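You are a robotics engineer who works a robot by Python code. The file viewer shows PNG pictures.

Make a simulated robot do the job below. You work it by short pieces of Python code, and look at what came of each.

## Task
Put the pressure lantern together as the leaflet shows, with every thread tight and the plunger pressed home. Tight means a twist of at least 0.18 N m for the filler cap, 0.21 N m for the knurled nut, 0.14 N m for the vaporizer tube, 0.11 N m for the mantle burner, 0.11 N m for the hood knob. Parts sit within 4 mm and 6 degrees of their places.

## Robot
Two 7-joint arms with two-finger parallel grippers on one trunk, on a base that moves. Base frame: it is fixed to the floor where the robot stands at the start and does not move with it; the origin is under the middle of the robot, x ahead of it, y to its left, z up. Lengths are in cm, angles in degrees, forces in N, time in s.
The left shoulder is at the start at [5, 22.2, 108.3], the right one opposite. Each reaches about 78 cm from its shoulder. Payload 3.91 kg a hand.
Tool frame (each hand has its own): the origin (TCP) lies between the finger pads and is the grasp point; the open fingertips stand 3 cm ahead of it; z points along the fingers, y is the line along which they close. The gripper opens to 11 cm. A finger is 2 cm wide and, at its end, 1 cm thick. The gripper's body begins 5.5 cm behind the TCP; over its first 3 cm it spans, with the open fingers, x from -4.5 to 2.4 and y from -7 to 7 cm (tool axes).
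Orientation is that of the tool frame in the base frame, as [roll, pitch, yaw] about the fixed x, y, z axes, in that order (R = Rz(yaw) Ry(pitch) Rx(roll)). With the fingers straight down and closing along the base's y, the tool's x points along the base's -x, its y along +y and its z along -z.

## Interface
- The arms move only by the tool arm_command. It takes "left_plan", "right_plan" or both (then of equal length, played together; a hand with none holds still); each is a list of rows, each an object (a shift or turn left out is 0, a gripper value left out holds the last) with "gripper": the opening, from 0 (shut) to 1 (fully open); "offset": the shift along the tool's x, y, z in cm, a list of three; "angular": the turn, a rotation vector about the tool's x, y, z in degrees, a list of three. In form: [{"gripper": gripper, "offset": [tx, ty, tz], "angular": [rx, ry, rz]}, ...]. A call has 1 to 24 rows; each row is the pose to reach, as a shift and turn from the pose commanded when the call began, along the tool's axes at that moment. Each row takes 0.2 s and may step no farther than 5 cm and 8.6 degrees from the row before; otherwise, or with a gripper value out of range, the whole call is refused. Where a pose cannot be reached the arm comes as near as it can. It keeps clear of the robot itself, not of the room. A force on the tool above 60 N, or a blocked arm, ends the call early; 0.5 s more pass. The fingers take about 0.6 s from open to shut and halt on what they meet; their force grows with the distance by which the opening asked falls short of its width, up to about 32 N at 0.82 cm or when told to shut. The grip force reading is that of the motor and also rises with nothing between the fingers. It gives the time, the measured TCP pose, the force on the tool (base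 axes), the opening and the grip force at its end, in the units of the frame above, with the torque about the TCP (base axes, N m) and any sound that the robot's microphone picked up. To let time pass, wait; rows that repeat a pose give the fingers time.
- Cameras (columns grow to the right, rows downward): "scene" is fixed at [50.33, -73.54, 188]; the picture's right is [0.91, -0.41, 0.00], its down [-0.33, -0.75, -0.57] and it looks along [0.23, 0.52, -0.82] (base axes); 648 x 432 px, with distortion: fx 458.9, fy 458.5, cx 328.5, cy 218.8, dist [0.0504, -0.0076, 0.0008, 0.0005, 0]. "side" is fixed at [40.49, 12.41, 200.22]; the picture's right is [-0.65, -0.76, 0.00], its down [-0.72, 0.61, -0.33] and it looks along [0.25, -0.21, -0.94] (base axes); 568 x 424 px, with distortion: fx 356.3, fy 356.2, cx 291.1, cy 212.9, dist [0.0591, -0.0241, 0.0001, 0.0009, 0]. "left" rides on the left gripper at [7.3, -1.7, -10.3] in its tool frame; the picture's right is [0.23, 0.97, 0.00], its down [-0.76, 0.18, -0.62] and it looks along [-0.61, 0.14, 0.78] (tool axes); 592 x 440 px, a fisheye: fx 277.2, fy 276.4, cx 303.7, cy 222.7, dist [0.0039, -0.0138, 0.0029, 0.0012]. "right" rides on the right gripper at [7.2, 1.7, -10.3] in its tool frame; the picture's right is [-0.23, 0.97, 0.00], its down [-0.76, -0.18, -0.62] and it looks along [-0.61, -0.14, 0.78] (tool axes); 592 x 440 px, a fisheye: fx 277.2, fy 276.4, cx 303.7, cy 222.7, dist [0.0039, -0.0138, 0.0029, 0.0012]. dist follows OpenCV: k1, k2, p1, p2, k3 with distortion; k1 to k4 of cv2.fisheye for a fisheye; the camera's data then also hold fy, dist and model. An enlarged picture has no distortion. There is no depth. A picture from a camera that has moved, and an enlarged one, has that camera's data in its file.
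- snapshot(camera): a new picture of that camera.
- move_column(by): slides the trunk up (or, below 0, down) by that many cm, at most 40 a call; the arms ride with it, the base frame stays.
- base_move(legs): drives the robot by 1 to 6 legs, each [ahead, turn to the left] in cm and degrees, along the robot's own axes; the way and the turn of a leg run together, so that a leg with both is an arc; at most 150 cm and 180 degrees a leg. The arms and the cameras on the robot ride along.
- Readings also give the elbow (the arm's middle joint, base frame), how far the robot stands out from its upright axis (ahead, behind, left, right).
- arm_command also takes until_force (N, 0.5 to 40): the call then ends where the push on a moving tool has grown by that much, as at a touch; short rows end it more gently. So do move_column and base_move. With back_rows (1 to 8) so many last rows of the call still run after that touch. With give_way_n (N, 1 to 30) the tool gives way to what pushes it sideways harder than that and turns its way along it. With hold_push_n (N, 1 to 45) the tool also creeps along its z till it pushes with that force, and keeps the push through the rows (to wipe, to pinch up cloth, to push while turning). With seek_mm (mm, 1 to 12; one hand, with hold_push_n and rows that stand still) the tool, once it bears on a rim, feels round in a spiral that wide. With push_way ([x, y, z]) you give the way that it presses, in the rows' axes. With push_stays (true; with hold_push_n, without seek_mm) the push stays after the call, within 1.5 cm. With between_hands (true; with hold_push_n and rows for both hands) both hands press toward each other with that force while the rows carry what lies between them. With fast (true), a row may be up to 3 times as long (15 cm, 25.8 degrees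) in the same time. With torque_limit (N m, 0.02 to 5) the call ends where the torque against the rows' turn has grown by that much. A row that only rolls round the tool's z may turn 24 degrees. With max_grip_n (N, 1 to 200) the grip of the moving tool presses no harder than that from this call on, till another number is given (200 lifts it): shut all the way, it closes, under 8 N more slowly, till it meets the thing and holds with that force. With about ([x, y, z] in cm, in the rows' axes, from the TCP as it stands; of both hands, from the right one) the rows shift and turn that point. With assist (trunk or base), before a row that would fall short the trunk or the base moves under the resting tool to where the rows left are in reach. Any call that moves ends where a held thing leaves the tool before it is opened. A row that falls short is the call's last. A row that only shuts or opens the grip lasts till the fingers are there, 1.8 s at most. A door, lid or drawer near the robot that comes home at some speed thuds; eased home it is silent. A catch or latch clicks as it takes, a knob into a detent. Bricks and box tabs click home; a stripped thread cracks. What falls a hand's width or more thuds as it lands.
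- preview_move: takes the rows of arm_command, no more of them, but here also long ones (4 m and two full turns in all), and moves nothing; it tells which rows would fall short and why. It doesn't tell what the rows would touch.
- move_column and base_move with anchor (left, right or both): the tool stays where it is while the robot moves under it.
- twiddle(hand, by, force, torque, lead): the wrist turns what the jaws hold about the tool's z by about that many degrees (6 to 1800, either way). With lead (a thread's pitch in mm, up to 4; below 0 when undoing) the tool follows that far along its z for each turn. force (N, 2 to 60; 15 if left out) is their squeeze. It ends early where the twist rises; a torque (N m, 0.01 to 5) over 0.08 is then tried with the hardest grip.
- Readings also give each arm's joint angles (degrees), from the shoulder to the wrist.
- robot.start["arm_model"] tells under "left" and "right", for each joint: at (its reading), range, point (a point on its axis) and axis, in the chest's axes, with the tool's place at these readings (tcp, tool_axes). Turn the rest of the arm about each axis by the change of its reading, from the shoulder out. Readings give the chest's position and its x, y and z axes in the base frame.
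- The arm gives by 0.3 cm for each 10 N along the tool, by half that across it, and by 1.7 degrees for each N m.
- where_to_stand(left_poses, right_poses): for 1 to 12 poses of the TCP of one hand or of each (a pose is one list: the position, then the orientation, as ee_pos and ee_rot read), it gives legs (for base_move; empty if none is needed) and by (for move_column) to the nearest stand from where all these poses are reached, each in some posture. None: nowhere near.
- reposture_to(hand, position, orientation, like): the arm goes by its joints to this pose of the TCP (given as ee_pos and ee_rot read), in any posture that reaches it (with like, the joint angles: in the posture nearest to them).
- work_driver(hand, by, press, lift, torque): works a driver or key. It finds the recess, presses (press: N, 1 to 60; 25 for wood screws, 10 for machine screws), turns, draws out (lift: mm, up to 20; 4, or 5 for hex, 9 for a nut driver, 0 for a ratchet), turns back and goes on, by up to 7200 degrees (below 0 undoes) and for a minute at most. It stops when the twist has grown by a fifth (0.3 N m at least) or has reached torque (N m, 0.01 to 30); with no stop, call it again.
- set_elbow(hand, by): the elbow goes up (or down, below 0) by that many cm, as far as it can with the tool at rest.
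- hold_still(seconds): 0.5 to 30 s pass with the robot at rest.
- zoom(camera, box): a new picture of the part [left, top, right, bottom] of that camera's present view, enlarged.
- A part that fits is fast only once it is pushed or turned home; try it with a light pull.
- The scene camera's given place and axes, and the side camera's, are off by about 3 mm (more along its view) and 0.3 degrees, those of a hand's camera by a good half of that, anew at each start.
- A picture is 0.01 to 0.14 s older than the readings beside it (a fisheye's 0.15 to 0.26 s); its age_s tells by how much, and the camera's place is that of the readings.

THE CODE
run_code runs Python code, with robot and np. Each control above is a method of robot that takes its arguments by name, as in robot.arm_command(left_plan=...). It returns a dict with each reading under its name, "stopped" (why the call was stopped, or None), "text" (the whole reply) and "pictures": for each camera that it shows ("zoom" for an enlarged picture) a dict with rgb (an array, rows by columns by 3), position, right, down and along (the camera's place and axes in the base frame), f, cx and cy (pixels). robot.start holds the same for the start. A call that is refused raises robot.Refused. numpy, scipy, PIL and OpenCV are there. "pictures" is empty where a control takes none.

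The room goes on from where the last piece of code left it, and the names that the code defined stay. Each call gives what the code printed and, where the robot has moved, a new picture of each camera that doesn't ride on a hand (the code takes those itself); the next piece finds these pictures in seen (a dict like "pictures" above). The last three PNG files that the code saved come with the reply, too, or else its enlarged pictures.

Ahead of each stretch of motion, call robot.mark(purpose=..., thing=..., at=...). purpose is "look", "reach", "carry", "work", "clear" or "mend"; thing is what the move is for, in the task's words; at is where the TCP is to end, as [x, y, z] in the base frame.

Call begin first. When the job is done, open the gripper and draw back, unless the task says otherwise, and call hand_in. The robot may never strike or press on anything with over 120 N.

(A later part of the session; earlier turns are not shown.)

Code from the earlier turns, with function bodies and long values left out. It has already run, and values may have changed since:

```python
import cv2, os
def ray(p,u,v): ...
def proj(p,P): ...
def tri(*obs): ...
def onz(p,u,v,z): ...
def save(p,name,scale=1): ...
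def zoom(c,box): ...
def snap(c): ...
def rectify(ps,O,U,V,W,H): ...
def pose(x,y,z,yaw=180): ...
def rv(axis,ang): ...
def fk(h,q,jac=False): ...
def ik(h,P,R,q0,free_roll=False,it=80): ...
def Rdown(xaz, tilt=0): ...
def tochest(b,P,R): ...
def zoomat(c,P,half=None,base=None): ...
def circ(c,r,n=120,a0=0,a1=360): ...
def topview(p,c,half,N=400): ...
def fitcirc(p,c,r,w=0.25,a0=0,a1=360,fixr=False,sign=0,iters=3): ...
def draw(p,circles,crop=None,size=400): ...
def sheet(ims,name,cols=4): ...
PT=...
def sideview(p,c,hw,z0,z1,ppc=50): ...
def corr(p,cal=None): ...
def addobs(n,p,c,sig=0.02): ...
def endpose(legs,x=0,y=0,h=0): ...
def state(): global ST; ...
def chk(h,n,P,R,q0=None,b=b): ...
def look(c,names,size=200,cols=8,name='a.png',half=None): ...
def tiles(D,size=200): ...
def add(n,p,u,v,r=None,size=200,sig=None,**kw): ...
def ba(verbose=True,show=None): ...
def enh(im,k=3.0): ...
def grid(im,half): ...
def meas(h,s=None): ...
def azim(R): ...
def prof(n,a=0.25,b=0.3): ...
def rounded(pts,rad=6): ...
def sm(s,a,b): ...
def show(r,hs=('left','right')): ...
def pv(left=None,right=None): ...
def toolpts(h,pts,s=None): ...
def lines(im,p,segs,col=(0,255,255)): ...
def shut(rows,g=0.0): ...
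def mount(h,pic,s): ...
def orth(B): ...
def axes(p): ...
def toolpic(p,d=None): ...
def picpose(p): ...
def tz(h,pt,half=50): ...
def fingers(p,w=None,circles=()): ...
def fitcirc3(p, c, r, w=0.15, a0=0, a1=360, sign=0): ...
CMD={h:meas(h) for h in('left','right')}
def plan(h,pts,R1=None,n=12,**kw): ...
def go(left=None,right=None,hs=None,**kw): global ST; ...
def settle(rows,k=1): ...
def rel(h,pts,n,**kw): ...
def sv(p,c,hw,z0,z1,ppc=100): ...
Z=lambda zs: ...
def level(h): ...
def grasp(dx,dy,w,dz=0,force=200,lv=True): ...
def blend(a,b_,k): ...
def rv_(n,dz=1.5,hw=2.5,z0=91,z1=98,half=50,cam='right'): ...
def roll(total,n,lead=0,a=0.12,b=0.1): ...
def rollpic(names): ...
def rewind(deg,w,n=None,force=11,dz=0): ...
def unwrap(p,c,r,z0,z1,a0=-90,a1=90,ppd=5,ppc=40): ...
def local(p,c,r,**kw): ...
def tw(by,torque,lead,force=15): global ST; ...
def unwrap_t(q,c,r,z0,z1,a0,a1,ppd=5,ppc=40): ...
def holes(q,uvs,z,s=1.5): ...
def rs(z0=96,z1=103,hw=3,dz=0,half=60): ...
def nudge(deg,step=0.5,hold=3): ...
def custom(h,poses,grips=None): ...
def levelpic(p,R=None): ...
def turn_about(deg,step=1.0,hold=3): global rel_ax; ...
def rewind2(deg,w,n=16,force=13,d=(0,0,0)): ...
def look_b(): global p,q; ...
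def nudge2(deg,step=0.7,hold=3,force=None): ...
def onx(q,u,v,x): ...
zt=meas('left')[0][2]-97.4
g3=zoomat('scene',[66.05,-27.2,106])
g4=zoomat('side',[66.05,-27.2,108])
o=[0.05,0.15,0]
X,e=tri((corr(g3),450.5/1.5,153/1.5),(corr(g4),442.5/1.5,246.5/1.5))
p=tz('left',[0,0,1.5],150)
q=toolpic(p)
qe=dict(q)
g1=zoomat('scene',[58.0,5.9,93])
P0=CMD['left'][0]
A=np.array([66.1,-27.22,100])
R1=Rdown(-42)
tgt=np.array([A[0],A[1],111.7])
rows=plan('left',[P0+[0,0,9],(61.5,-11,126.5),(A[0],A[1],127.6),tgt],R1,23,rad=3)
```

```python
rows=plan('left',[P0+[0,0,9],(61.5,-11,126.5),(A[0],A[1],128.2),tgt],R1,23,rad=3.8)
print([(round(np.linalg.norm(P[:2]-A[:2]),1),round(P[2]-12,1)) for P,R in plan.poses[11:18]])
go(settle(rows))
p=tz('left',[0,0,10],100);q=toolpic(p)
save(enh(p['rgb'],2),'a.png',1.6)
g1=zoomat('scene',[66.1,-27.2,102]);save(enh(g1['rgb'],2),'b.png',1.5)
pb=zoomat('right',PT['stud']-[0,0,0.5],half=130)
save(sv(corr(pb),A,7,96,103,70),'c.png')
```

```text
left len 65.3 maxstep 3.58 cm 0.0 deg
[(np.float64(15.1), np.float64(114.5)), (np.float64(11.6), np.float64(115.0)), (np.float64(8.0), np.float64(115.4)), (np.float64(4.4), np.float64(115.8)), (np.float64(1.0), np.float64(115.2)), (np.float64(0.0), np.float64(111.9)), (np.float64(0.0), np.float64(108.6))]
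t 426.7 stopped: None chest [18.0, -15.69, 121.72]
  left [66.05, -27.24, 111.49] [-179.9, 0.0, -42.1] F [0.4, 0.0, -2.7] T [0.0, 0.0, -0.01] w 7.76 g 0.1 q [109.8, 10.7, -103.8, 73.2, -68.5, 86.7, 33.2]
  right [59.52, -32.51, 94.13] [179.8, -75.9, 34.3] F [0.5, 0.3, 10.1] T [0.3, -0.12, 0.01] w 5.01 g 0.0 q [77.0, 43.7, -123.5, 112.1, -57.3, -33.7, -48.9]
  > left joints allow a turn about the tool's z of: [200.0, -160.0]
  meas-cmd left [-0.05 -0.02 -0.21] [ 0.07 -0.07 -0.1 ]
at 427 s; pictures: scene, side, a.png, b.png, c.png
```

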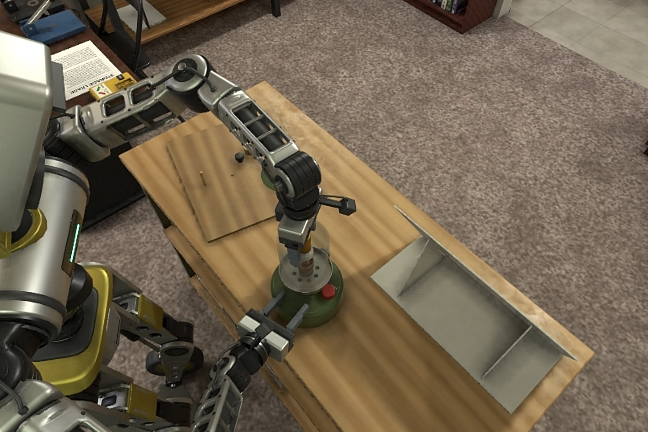

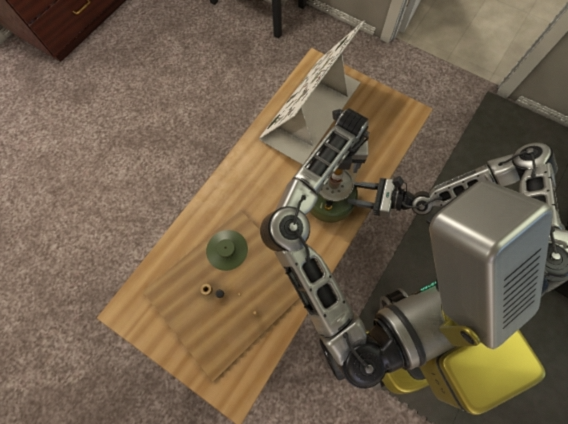

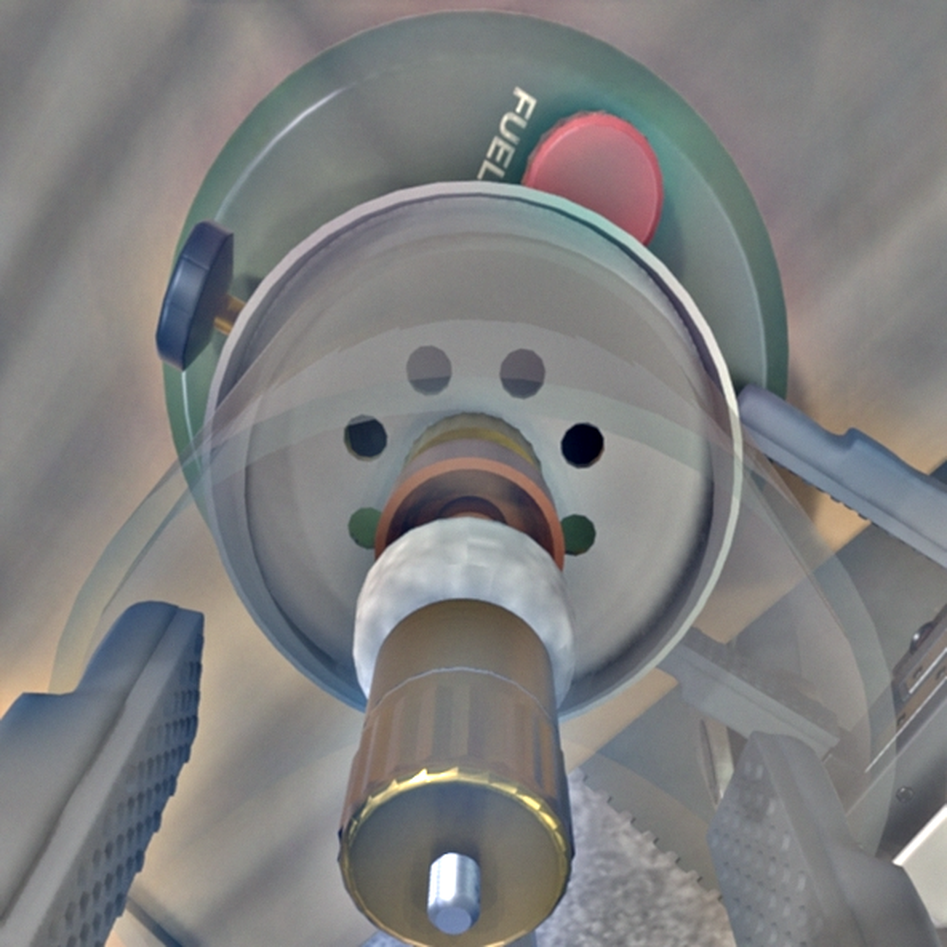

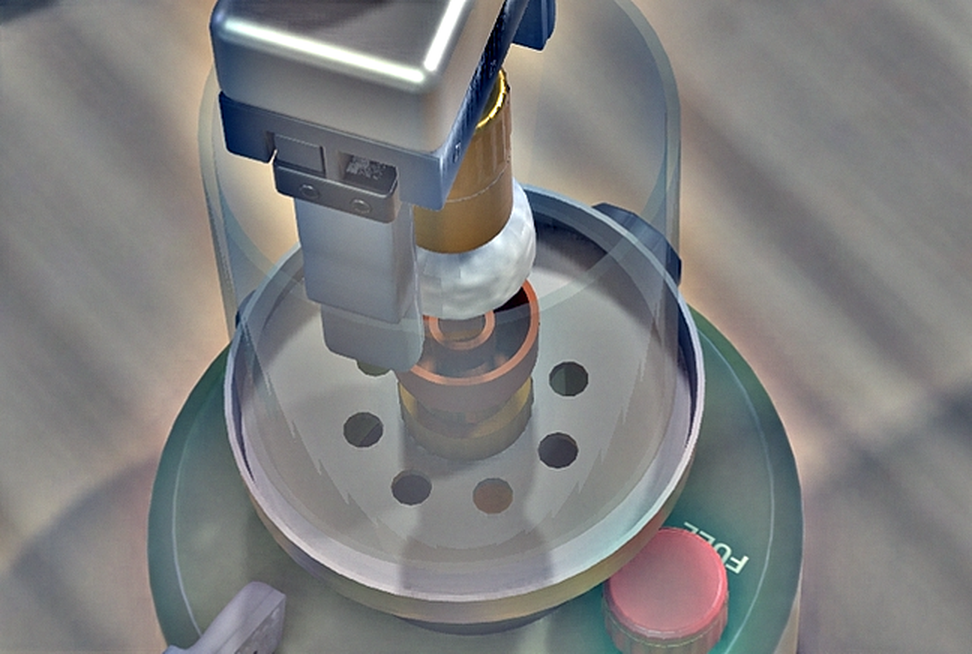

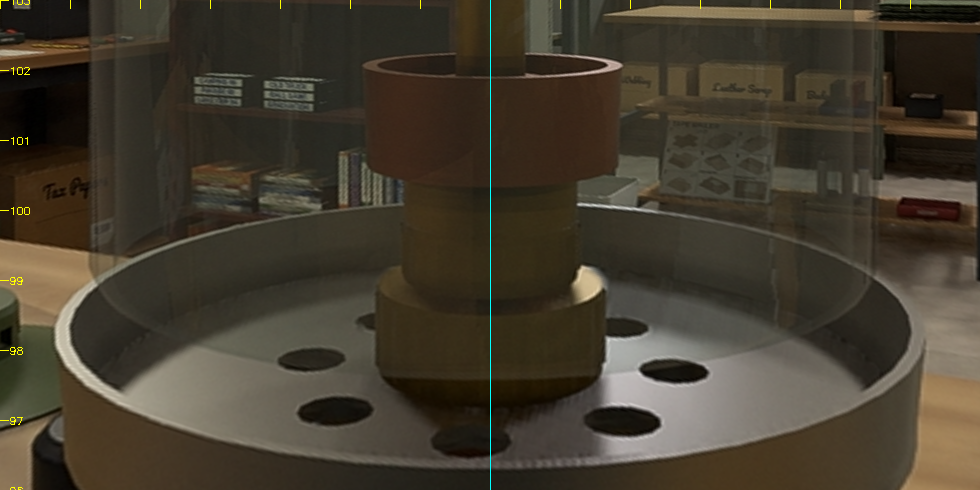

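```python
zr=meas('left')[0][2]-98.7
for z in (zr-0.2,zr,zr+0.2):
    print(round(z,2),fitcirc(q,[0,0,z],5.82,0.2,-100,100),fitcirc(q,[0,0,z],5.82,0.2,20,160))
qe=dict(q);qe['rgb']=enh(p['rgb'],4)
print('tip',onz(q,453/1.6,915/1.6,meas('left')[0][2]-113.0))
cs=corr(g1);ce=dict(cs);ce['rgb']=enh(g1['rgb'],4)
print('scene plate',fitcirc(cs,[66.1,-27.2,98.7],5.82,0.15))
print('scene globe top',fitcirc(ce,[66.05,-27.2,111.0],5.3,0.2,-30,60,fixr=True))
im=fingers(dict(p,rgb=qe['rgb']),None,[(np.array([0,0,12.0]),5.3),(np.array([0,0,12.0]),5.0)])
save(im,'a.png',1.6)
save(draw(ce,[(np.array([66.05,-27.24,99.5]),5.3),(np.array([66.05,-27.24,111.0]),5.3)],None,1000),'b.png')
```

```text
12.59 (array([ 0.06277079, -0.11116953, 12.59      ]), 5.749775676443398, 0.014908600056536474) (array([ 0.10420065,  0.06839688, 12.59      ]), 5.568364483687967, 0.014958221985626005)
12.79 (array([-9.06182241e-04, -1.01413058e-01,  1.27900000e+01]), 5.797280466302838, 0.015269978512725713) (array([ 0.0974574, -0.1761286, 12.79     ]), 5.868874091732378, 0.007056941031992005)
12.99 (array([-0.06174226, -0.08354391, 12.99      ]), 5.84911217229017, 0.014415477650791776) (array([ 0.06227414, -0.1113353 , 12.99      ]), 5.8670111991849705, 0.008776986076492804)
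tip [ 0.17 -0.23 -1.51]
scene plate (array([ 66.06194284, -27.17255057,  98.7       ]), 5.772803728213248, 0.01588056792187232)
scene globe top (array([ 65.96187645, -27.40526697, 111.        ]), 5.3, 0.012146456443340996)
at 427 s; pictures: a.png, b.png
```

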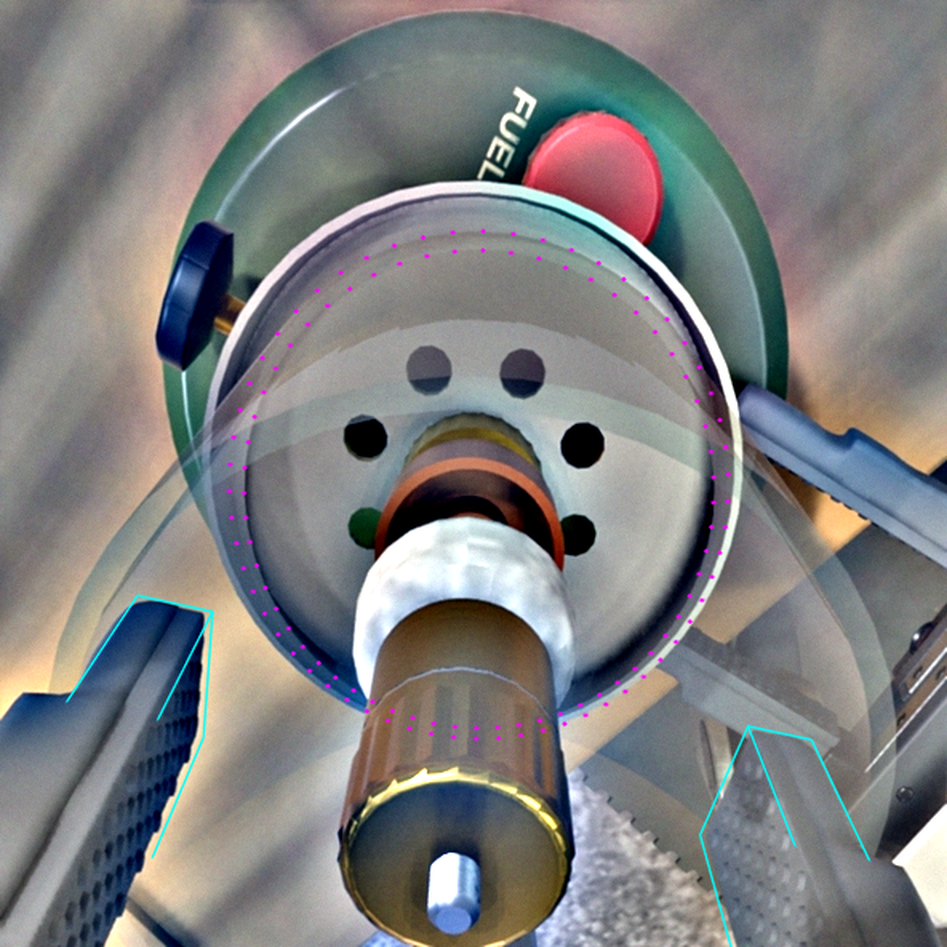

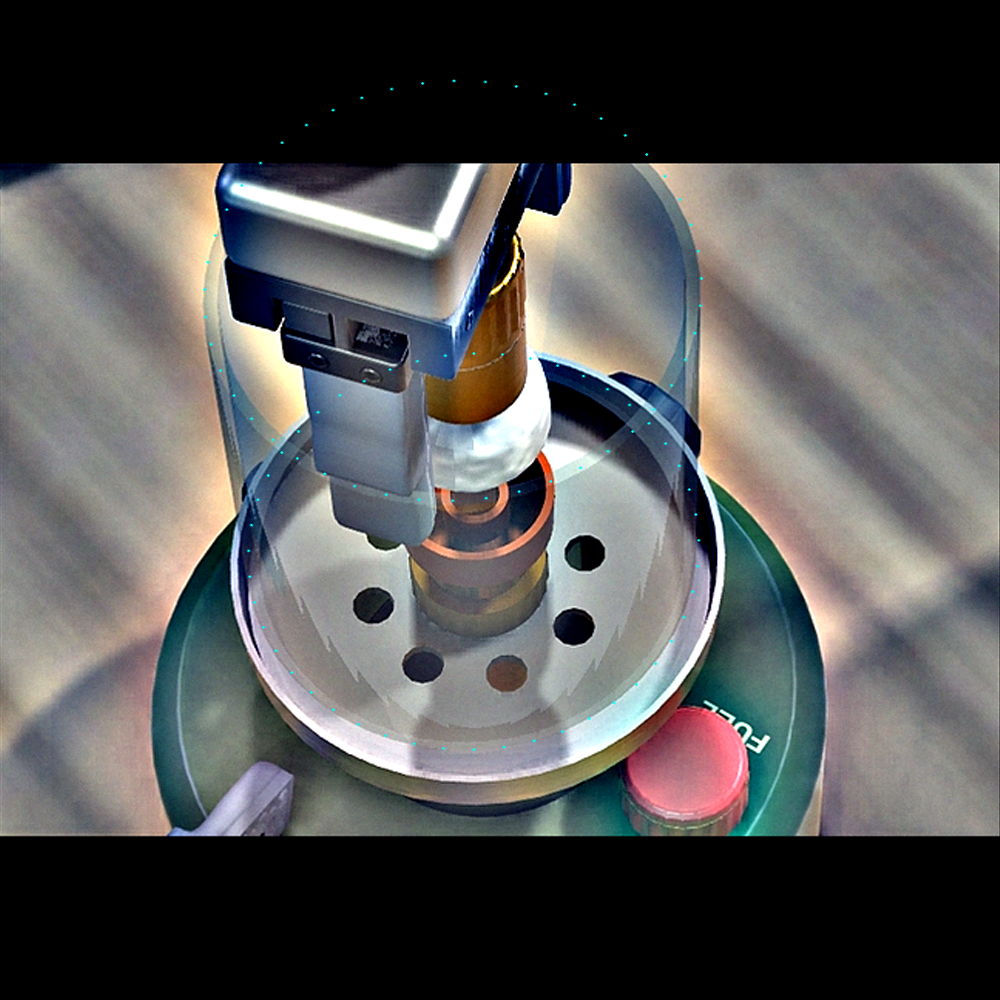

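```python
P,R=CMD['left'];d=np.array([0.12,0.03,0])
dz=[0.15,0.35,0.6,0.85,1.1,1.3,1.5,1.65,1.8,1.9,2.0,2.1,2.2,2.3,2.4,2.5]
poses=[(P+d*min(1,(i+1)/2)-[0,0,z],R) for i,z in enumerate(dz)]
go(custom('left',poses),hs=['left'],until_force=3.0)
p=tz('left',[0,0,10],100);q=toolpic(p)
save(enh(p['rgb'],2),'a.png',1.3)
g1=zoomat('scene',[66.1,-27.2,102]);save(enh(g1['rgb'],2),'b.png',1.3)
pb=zoomat('right',PT['stud']-[0,0,0.5],half=130)
save(enh(sv(corr(pb),A,7,95,103,70),2),'c.png')
```

```text
t 429.6 stopped: stopped in row 12 (left hand): the force on the tool changed by as much as was asked; the commanded pose now lies on the row's line, as far along as the tool got chest [17.98, -15.69, 121.72]
  left [66.09, -27.18, 109.8] [-179.9, 0.0, -42.2] F [0.3, -0.1, -0.9] T [-0.01, -0.05, 0.02] w 7.76 g 0.0 q [108.3, 10.8, -104.5, 73.9, -69.8, 85.0, 33.5]
  > left joints allow a turn about the tool's z of: [200.0, -160.0]
  > stopped in row 12 (left hand): the force on the tool changed by as much as was asked; the commanded pose now lies on the row's line, as far along as the tool got
at 430 s; pictures: scene, side, a.png, b.png, c.png
```

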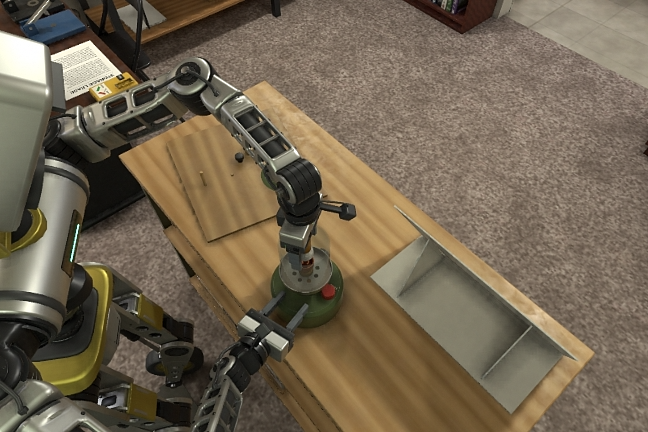

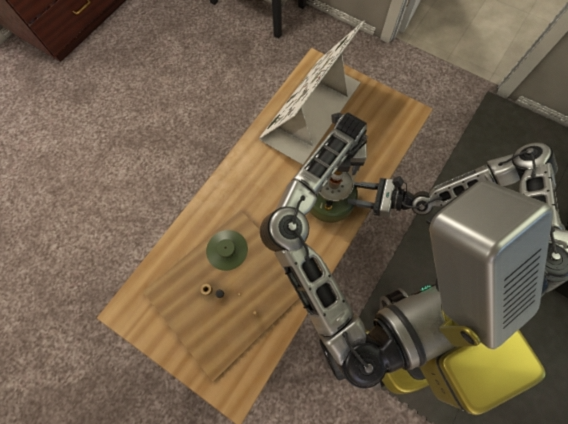

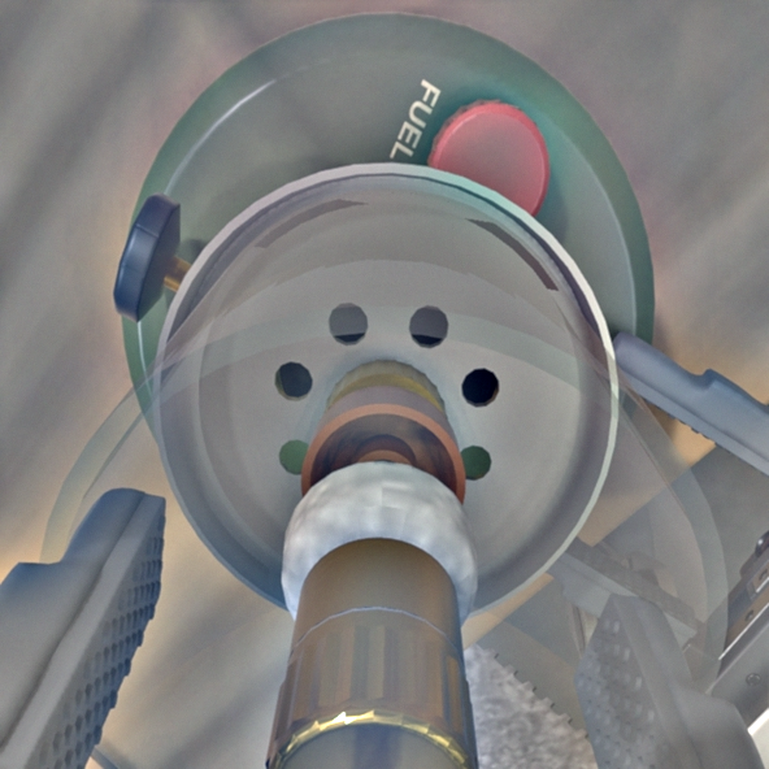

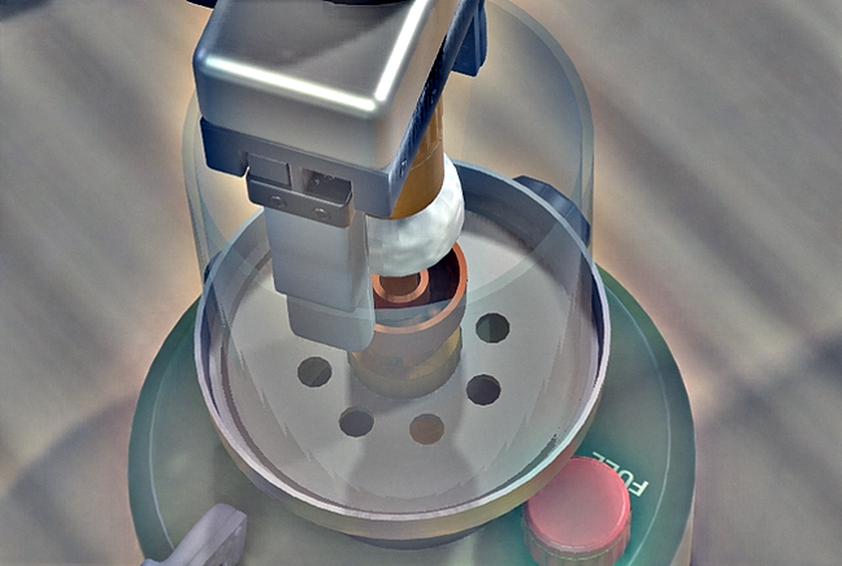

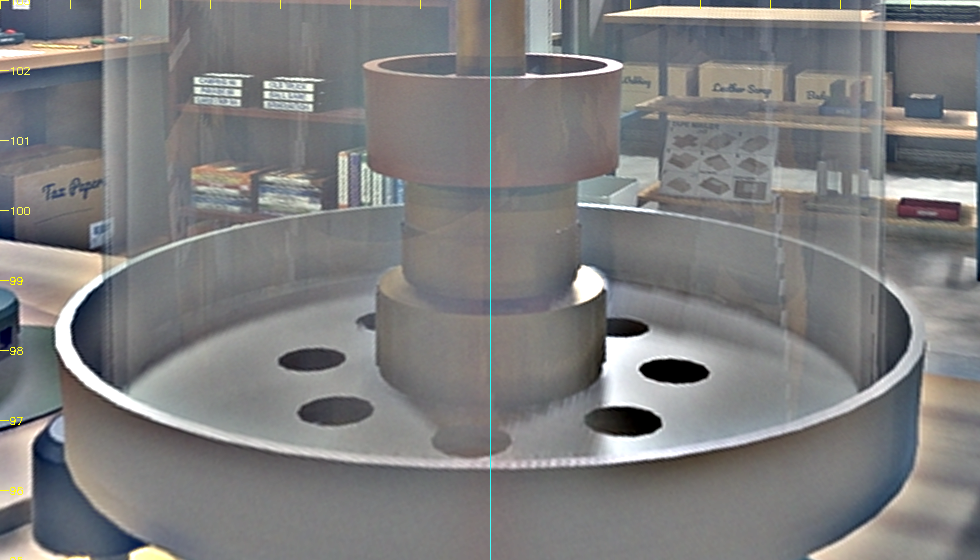

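```python
gh=zoomat('side',PT['hood']);ch=corr(gh)
print(fitcirc(ch,PT['hood'],2.8,0.2),fitcirc(ch,PT['hood'],0.4,0.2))
save(draw(ch,[(PT['hood'],2.8),(PT['hood']-[0,0,3.1],6.9)],(PT['hood']-[0,0,2],8),800),'c.png')
CMD['left']=(meas('left')[0],Rdown(azim(meas('left')[1])));P0=CMD['left'][0]
g=PT['hood'];tgt=np.array([g[0],g[1],g[2]-1.15+3])
rows=plan('left',[P0+[0,0,9.5],(72.5,-3,112),(g[0],g[1],101),tgt],Rdown(0),22,turn=42.2,rspan=(0.18,0.8),grip=7.3,gspan=(0.25,0.6),rad=3.5)
for P,R in plan.poses: print(P.round(1),end='')
pv(rows)
```

```text
(array([74.68224731, 10.68995127, 89.13644152]), 2.8185976123143166, 0.018378852236574816) (array([74.65032916, 10.70361183, 89.13644152]), 0.38433717384941923, 0.00866889156745136)
left len 60.9 maxstep 3.49 cm 4.7 deg
[ 66.1 -27.2 110.3][ 66.1 -27.2 111.7][ 66.1 -27.2 113.9][ 66.1 -27.1 116.7][ 66.7 -24.9 118.5][ 67.6 -21.6 117.6][ 68.4 -18.4 116.6][ 69.3 -15.1 115.7][ 70.1 -11.9 114.7][ 71.   -8.7 113.7][ 71.9  -5.4 112.7][ 72.6  -2.3 111.2][ 73.1   0.5 109.2][ 73.5   3.2 107. ][ 73.9   5.9 104.9][ 74.3   8.5 102.7][74.6 10.3 99.9][74.7 10.7 97. ][74.7 10.7 94.5][74.7 10.7 92.6][74.7 10.7 91.4][74.7 10.7 91. ]every row is in reach
at 430 s; pictures: scene, side, c.png
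```

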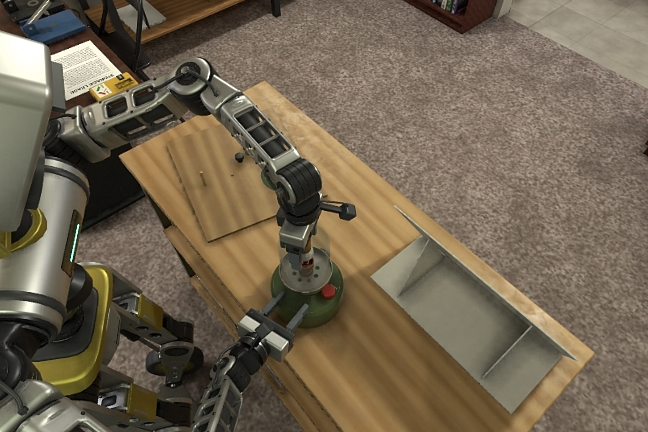

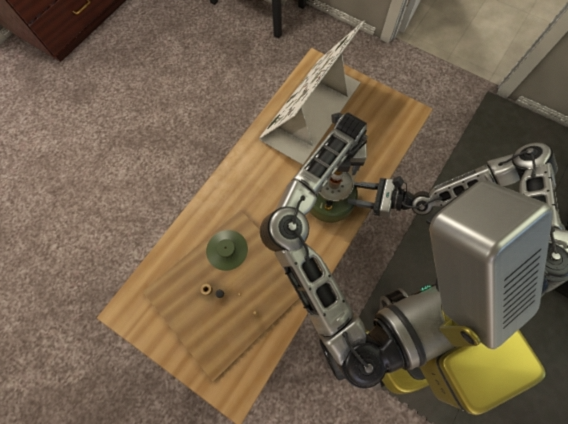

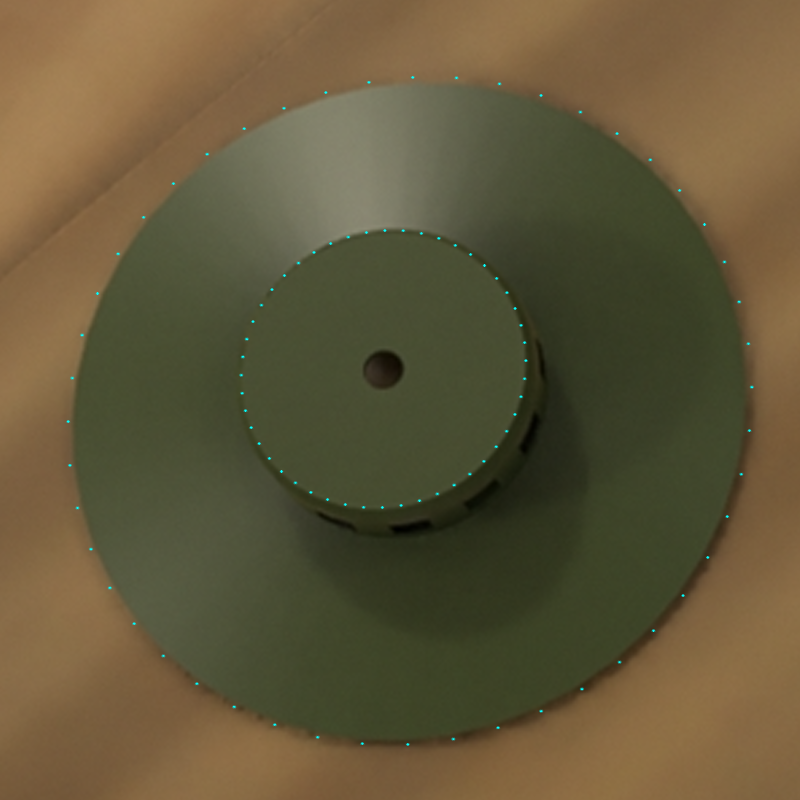

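```python
robot.mark(purpose='clear',thing='globe',at=(P0+[0,0,8]).tolist())
go([{'gripper':6.4/11}],hs=['left'])
P0=CMD['left'][0]
robot.mark(purpose='reach',thing='hood',at=tgt.tolist())
rows=plan('left',[P0+[0,0,9.8],(72.5,-3,112),(g[0],g[1],101),tgt],Rdown(0),22,turn=42.2,rspan=(0.18,0.8),grip=7.3,gspan=(0.25,0.6),rad=3.5)
go(settle(rows),hs=['left'])
p=tz('left',[0,0,2],110);q=toolpic(p)
zt=meas('left')[0][2]-89.14
c,r_,e=fitcirc(q,[0,0,zt],2.8,0.3,100,260);print(c,r_,e)
c2,r2,e=fitcirc(q,c,0.39,0.2);print(c2,r2,e)
save(fingers(p,None,[(c,r_),(c2,r2)]),'a.png',1.5)
g1=zoomat('scene',g);save(g1,'b.png',1.5)
g3=zoomat('scene',[66.1,-27.2,105],half=60);g4=zoomat('side',[66.1,-27.2,105]);
sheet([cv2.resize(enh(g3['rgb'],2),(648,432)),cv2.resize(enh(g4['rgb'],2),(648,432))],'c.png',2)
```

```text
t 430.3 stopped: None chest [17.98, -15.69, 121.72]
  left [66.09, -27.19, 109.79] [-179.8, -0.2, -42.2] F [-0.4, -0.3, 0.7] T [0.0, 0.0, -0.02] w 6.55 g 0.0 q [108.3, 10.9, -104.5, 74.0, -69.9, 84.8, 33.6]
  > left joints allow a turn about the tool's z of: [200.0, -160.0]
  meas-cmd left [ 0.   -0.01 -0.01] [ 0.01 -0.28  0.  ]
left len 61.3 maxstep 3.52 cm 4.7 deg
t 435.0 stopped: None chest [17.98, -15.68, 121.75]
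  left [74.5, 10.79, 91.23] [-179.6, -0.1, 0.0] F [0.5, -0.4, 0.7] T [0.04, 0.04, 0.02] w 7.27 g 0.1 q [94.2, 59.5, -119.6, 79.6, -83.0, 65.1, 33.8]
  > left joints allow a turn about the tool's z of: [200.0, -140.0]
  meas-cmd left [-0.18  0.12  0.24] [ 0.4 -0.1  0. ]
[ 0.34001545 -0.0986899   2.09      ] 2.7405278607819827 0.006994587414565563
[ 0.30681842 -0.09804114  2.09      ] 0.37854989582216636 0.003743732324758693
at 435 s; pictures: scene, side, a.png, b.png, c.png
```

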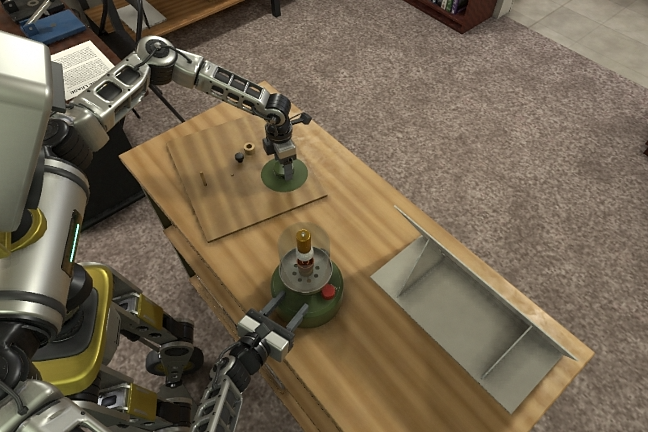

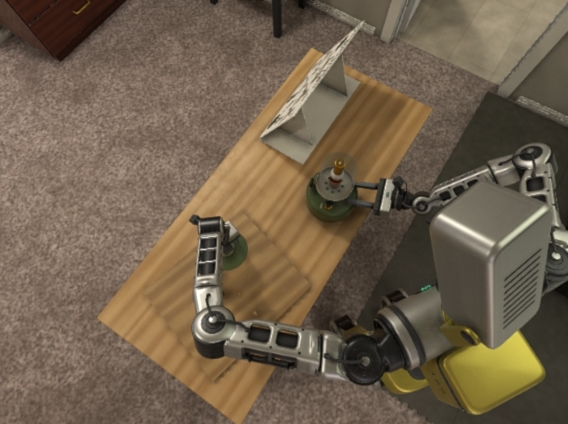

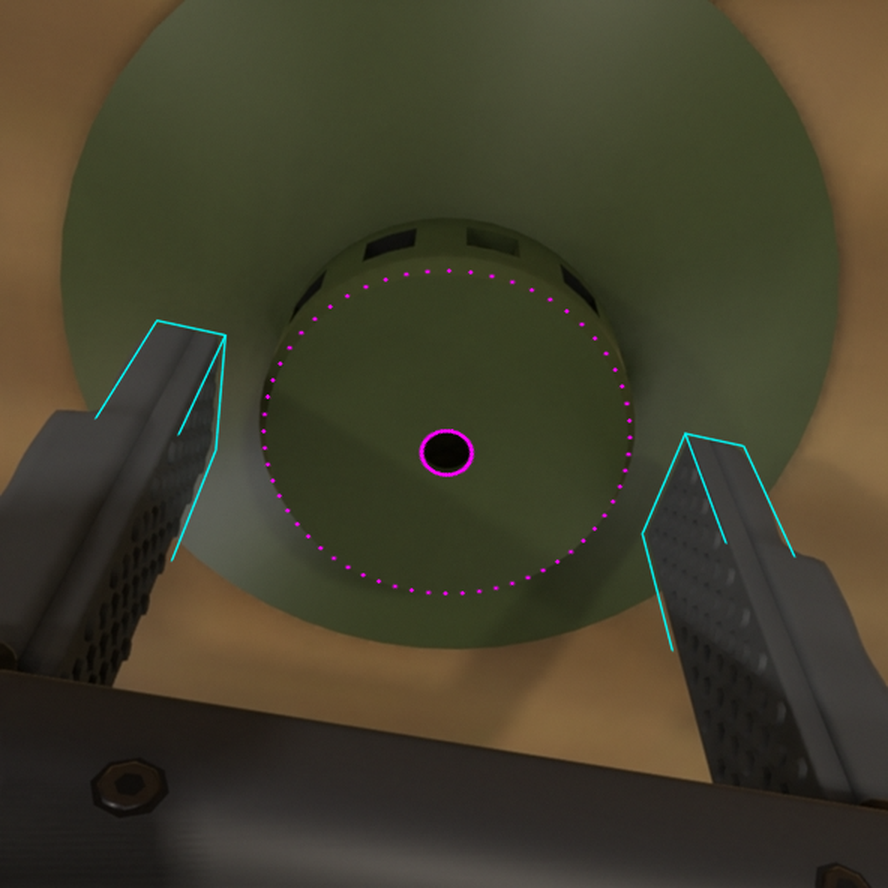

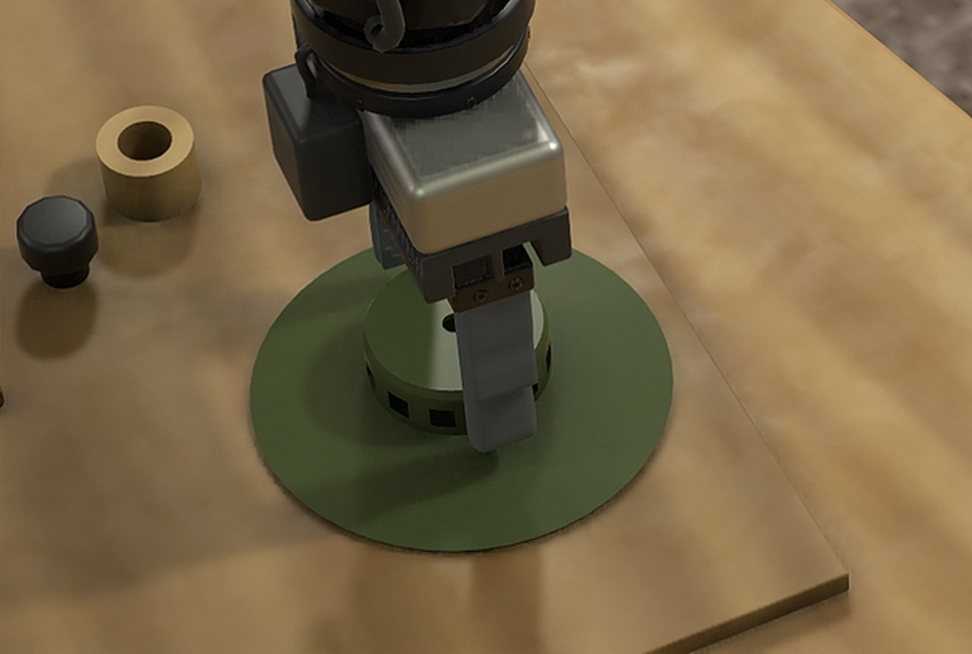

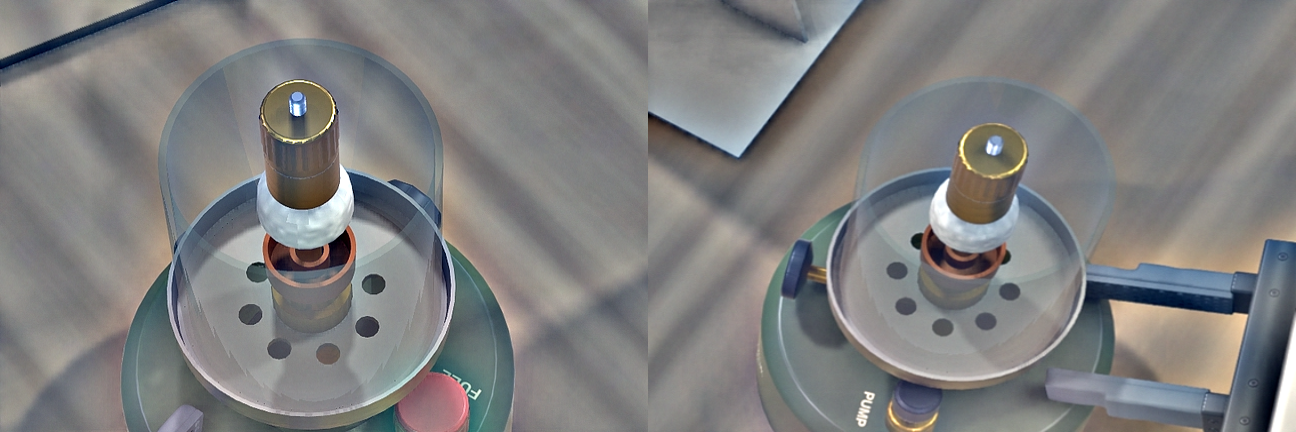

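```python
cs=corr(g1)
o,dv=ray(cs,440/1.5,390/1.5);print(onz(cs,440/1.5,390/1.5,89.14))
for z in (86.9,87.1,87.3): X=onz(cs,447/1.5,435/1.5,z);print(X,np.linalg.norm(X[:2]-g[:2]).round(2))
X,e=tri((corr(g3),297,97),(corr(g4),(994-648)*568/648,141*g4['rgb'].shape[0]/432));print('stud tip',X,e)
o=[0.22,-0.08,0.6]
go([{'offset':[0.15,-0.05,0.35],'gripper':6.9/11},{'offset':o,'gripper':6.4/11},{'offset':o},{'offset':o,'gripper':0.0}],hs=['left'],max_grip_n=15)
p=tz('left',[0,0,2],110);q=toolpic(p)
zt=meas('left')[0][2]-89.14
c,r_,e=fitcirc(q,[0,0,zt],2.76,0.2,100,260);print(c,r_,e)
c2,r2,e=fitcirc(q,c,0.39,0.2);print(c2,r2,e)
save(fingers(p,None,[(c,r_),(c2,r2)]),'a.png',1.5)
```

```text
[73.27  8.24 89.14]
[73.33  8.27 86.9 ] 2.76
[73.28  8.11 87.1 ] 2.92
[73.24  7.94 87.3 ] 3.09
stud tip [ 66.18 -27.16 112.97] [0.01, 0.01]
t 436.6 stopped: None chest [17.99, -15.69, 121.74]
  left [74.85, 10.75, 90.53] [-179.7, -0.2, 0.1] F [-0.2, -0.3, -0.1] T [-0.04, -0.02, 0.01] w 5.68 g 12.7 q [93.1, 58.9, -119.5, 78.4, -82.8, 64.2, 33.4]
  > left joints allow a turn about the tool's z of: [200.0, -140.0]
  meas-cmd left [ 0.01 -0.04  0.06] [ 0.26 -0.19  0.1 ]
[-0.1277136  -0.01894269  1.39      ] 2.8144323517317327 0.011427534019099052
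[-0.15246419 -0.0226405   1.39      ] 0.39089967629800515 0.0033445001690506526
at 437 s; pictures: scene, side, a.png
```

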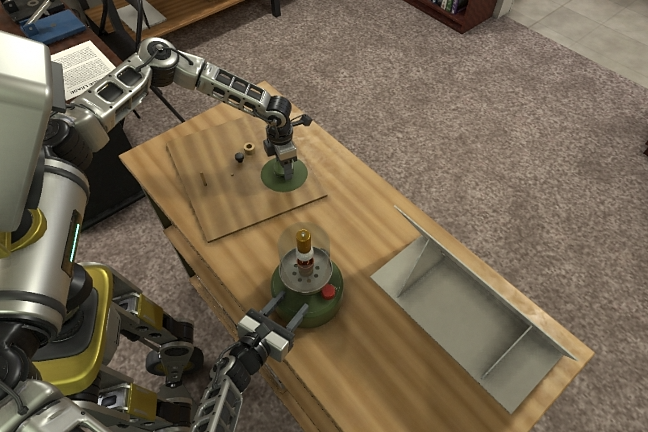

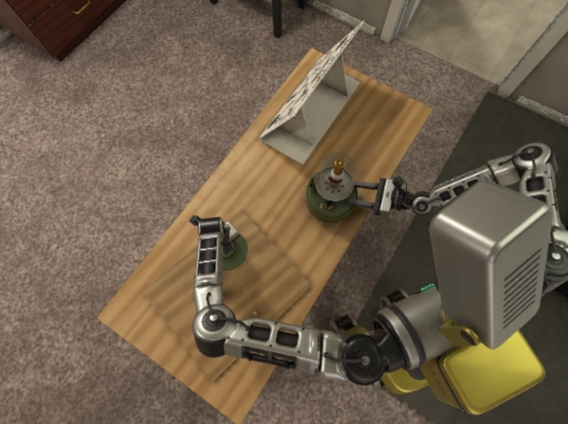

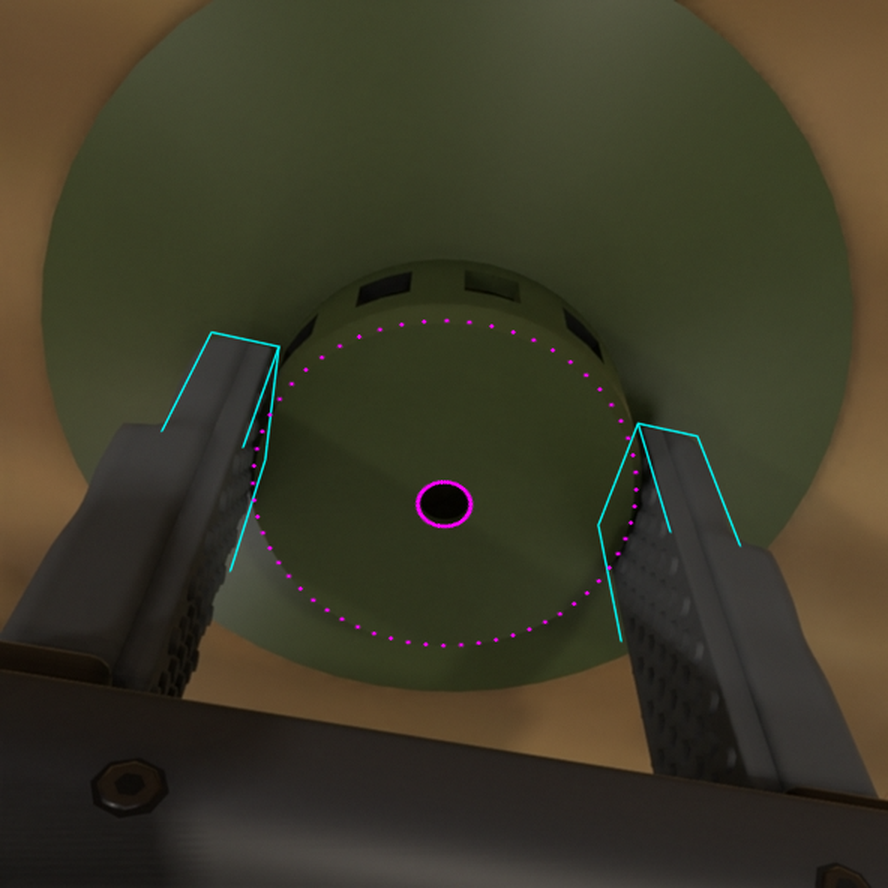

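```python
P0=CMD['left'][0];R1=Rdown(0)
S=np.array([66.2,-27.22,0]);tgt=S-R1@np.array([-0.17,-0.02,0])+[0,0,115.2]
robot.mark(purpose='carry',thing='hood',at=[float(tgt[0]),float(tgt[1]),113.6])
rows=plan('left',[P0+[0,0,7],(70,-11,118.5),(tgt[0],tgt[1],120.2),tgt],R1,22,rad=3)
print([(round(float(np.linalg.norm(P[:2]-S[:2])),1),round(float(P[2]-4.65),1)) for P,R in plan.poses])
go(settle(rows))
p=tz('left',[0,0,3],130);q=toolpic(p)
c2,r2,e=fitcirc(q,[-0.15,-0.02,1.39],0.39,0.15);print(c2,r2,e)
save(p,'a.png',1.5)
g3=zoomat('scene',[66.1,-27.2,110]);g4=zoomat('side',[66.1,-27.2,110]);
save(g3,'b.png',1.5);save(g4,'c.png',1.5)
```

```text
left len 57.6 maxstep 3.30 cm 0.0 deg
[(39.0, 86.3), (39.0, 87.6), (39.0, 89.7), (38.5, 92.4), (36.8, 94.9), (34.4, 97.2), (32.0, 99.4), (29.6, 101.7), (27.2, 103.9), (24.8, 106.2), (22.4, 108.5), (20.0, 110.7), (17.5, 112.9), (14.4, 114.1), (11.1, 114.4), (7.9, 114.7), (4.7, 115.1), (1.9, 115.2), (0.3, 113.8), (0.2, 112.0), (0.2, 110.9), (0.2, 110.5)]
t 441.3 stopped: None chest [17.99, -15.69, 121.74]
  left [66.43, -27.22, 115.2] [179.9, 0.0, -0.1] F [0.6, -0.3, -1.3] T [0.03, -0.01, 0.03] w 5.68 g 12.8 q [113.7, 9.5, -103.8, 69.1, -64.8, 89.9, 72.6]
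  right [59.51, -32.5, 94.13] [179.8, -75.9, 34.3] F [0.2, -0.2, 10.2] T [0.31, -0.14, 0.01] w 5.01 g 0.3 q [77.0, 43.7, -123.5, 112.1, -57.3, -33.7, -48.9]
  > left joints allow a turn about the tool's z of: [240.0, -120.0]
  meas-cmd left [ 0.06  0.02 -0.  ] [-0.1  0.  -0.1]
[-0.14671381 -0.02380068  1.39      ] 0.38787356186116734 0.005023451474495663
at 441 s; pictures: scene, side, a.png, b.png, c.png
```

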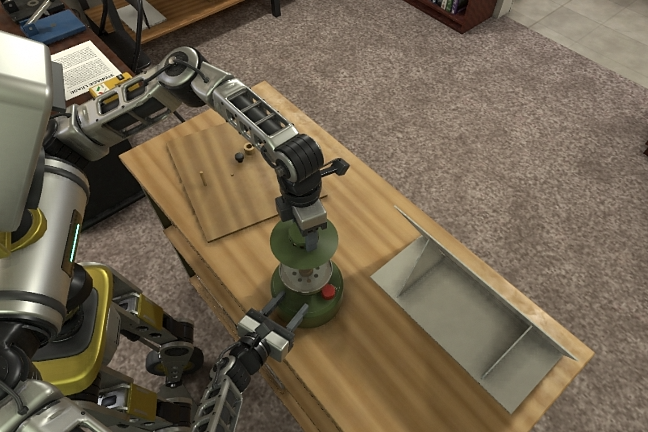

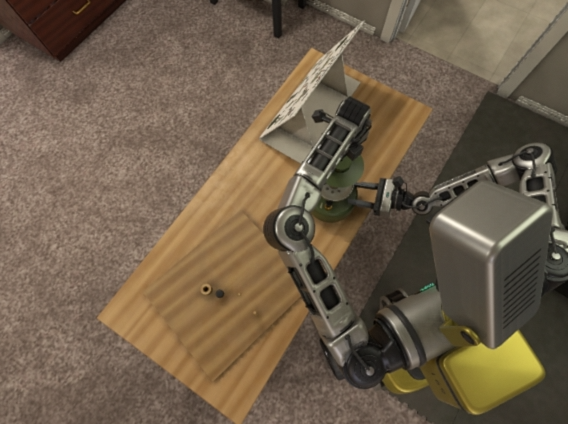

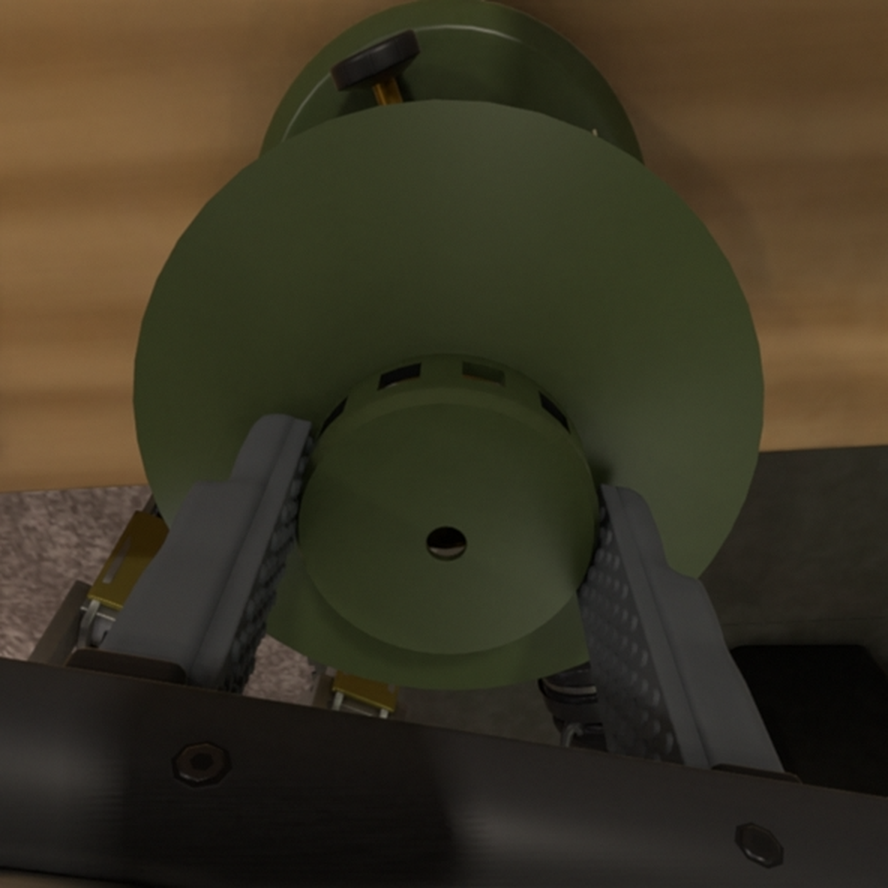

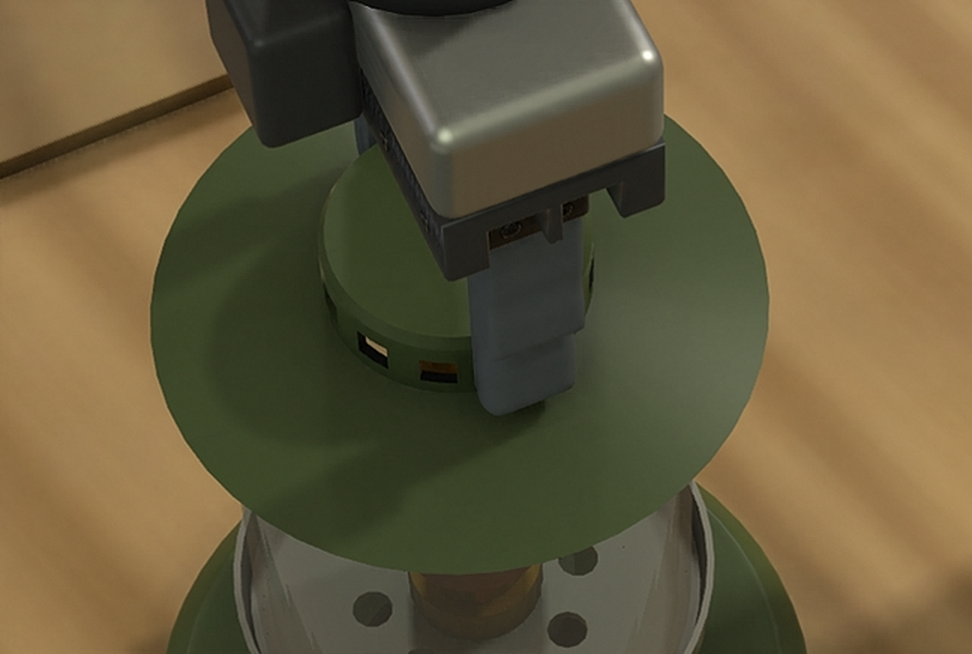

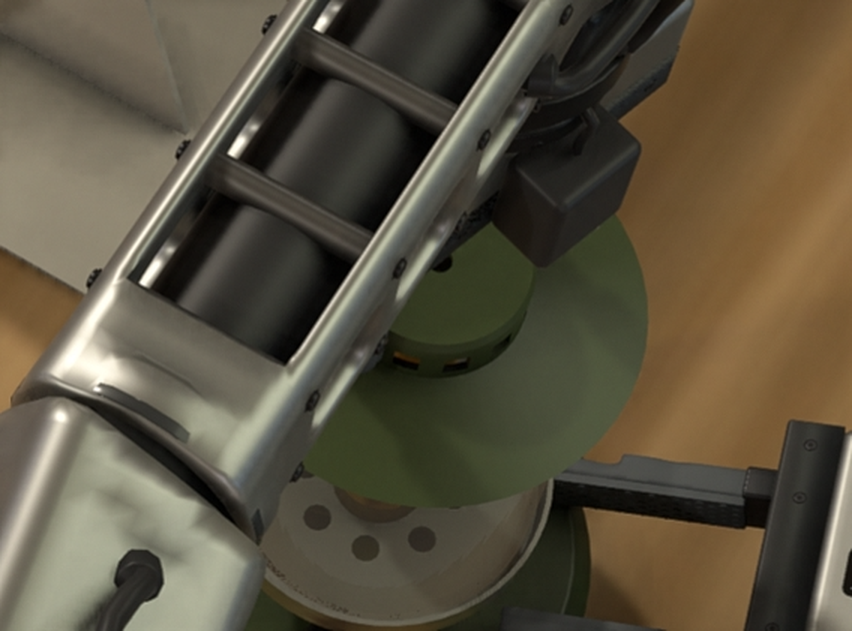

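```python
c3=corr(g3);c4=corr(g4)
for z in (110.2,110.4,110.6,110.8):
    a=fitcirc(c3,[66.2,-27.2,z],6.85,0.3,130,360);b_=fitcirc(c4,[66.2,-27.2,z],a[1],0.3,100,225,fixr=True)
    print(z,a[0].round(2),round(a[1],3),round(a[2],3),b_[0].round(2),round(b_[2],3))
print('hole side',onz(c4,443/1.5,261/1.5,113.8))
ph=tz('left',[-0.15,0,1.4],20);save(enh(ph['rgb'],2),'a.png')
```

```text
110.2 [ 66.36 -26.97 110.2 ] 6.847 0.007 [ 66.41 -27.63 110.2 ] 0.013
110.4 [ 66.32 -27.09 110.4 ] 6.83 0.007 [ 66.35 -27.54 110.4 ] 0.01
110.6 [ 66.28 -27.21 110.6 ] 6.812 0.006 [ 66.29 -27.45 110.6 ] 0.011
110.8 [ 66.24 -27.33 110.8 ] 6.794 0.007 [ 66.23 -27.36 110.8 ] 0.011
hole side [ 66.13 -27.42 113.8 ]
at 441 s; pictures: a.png
```

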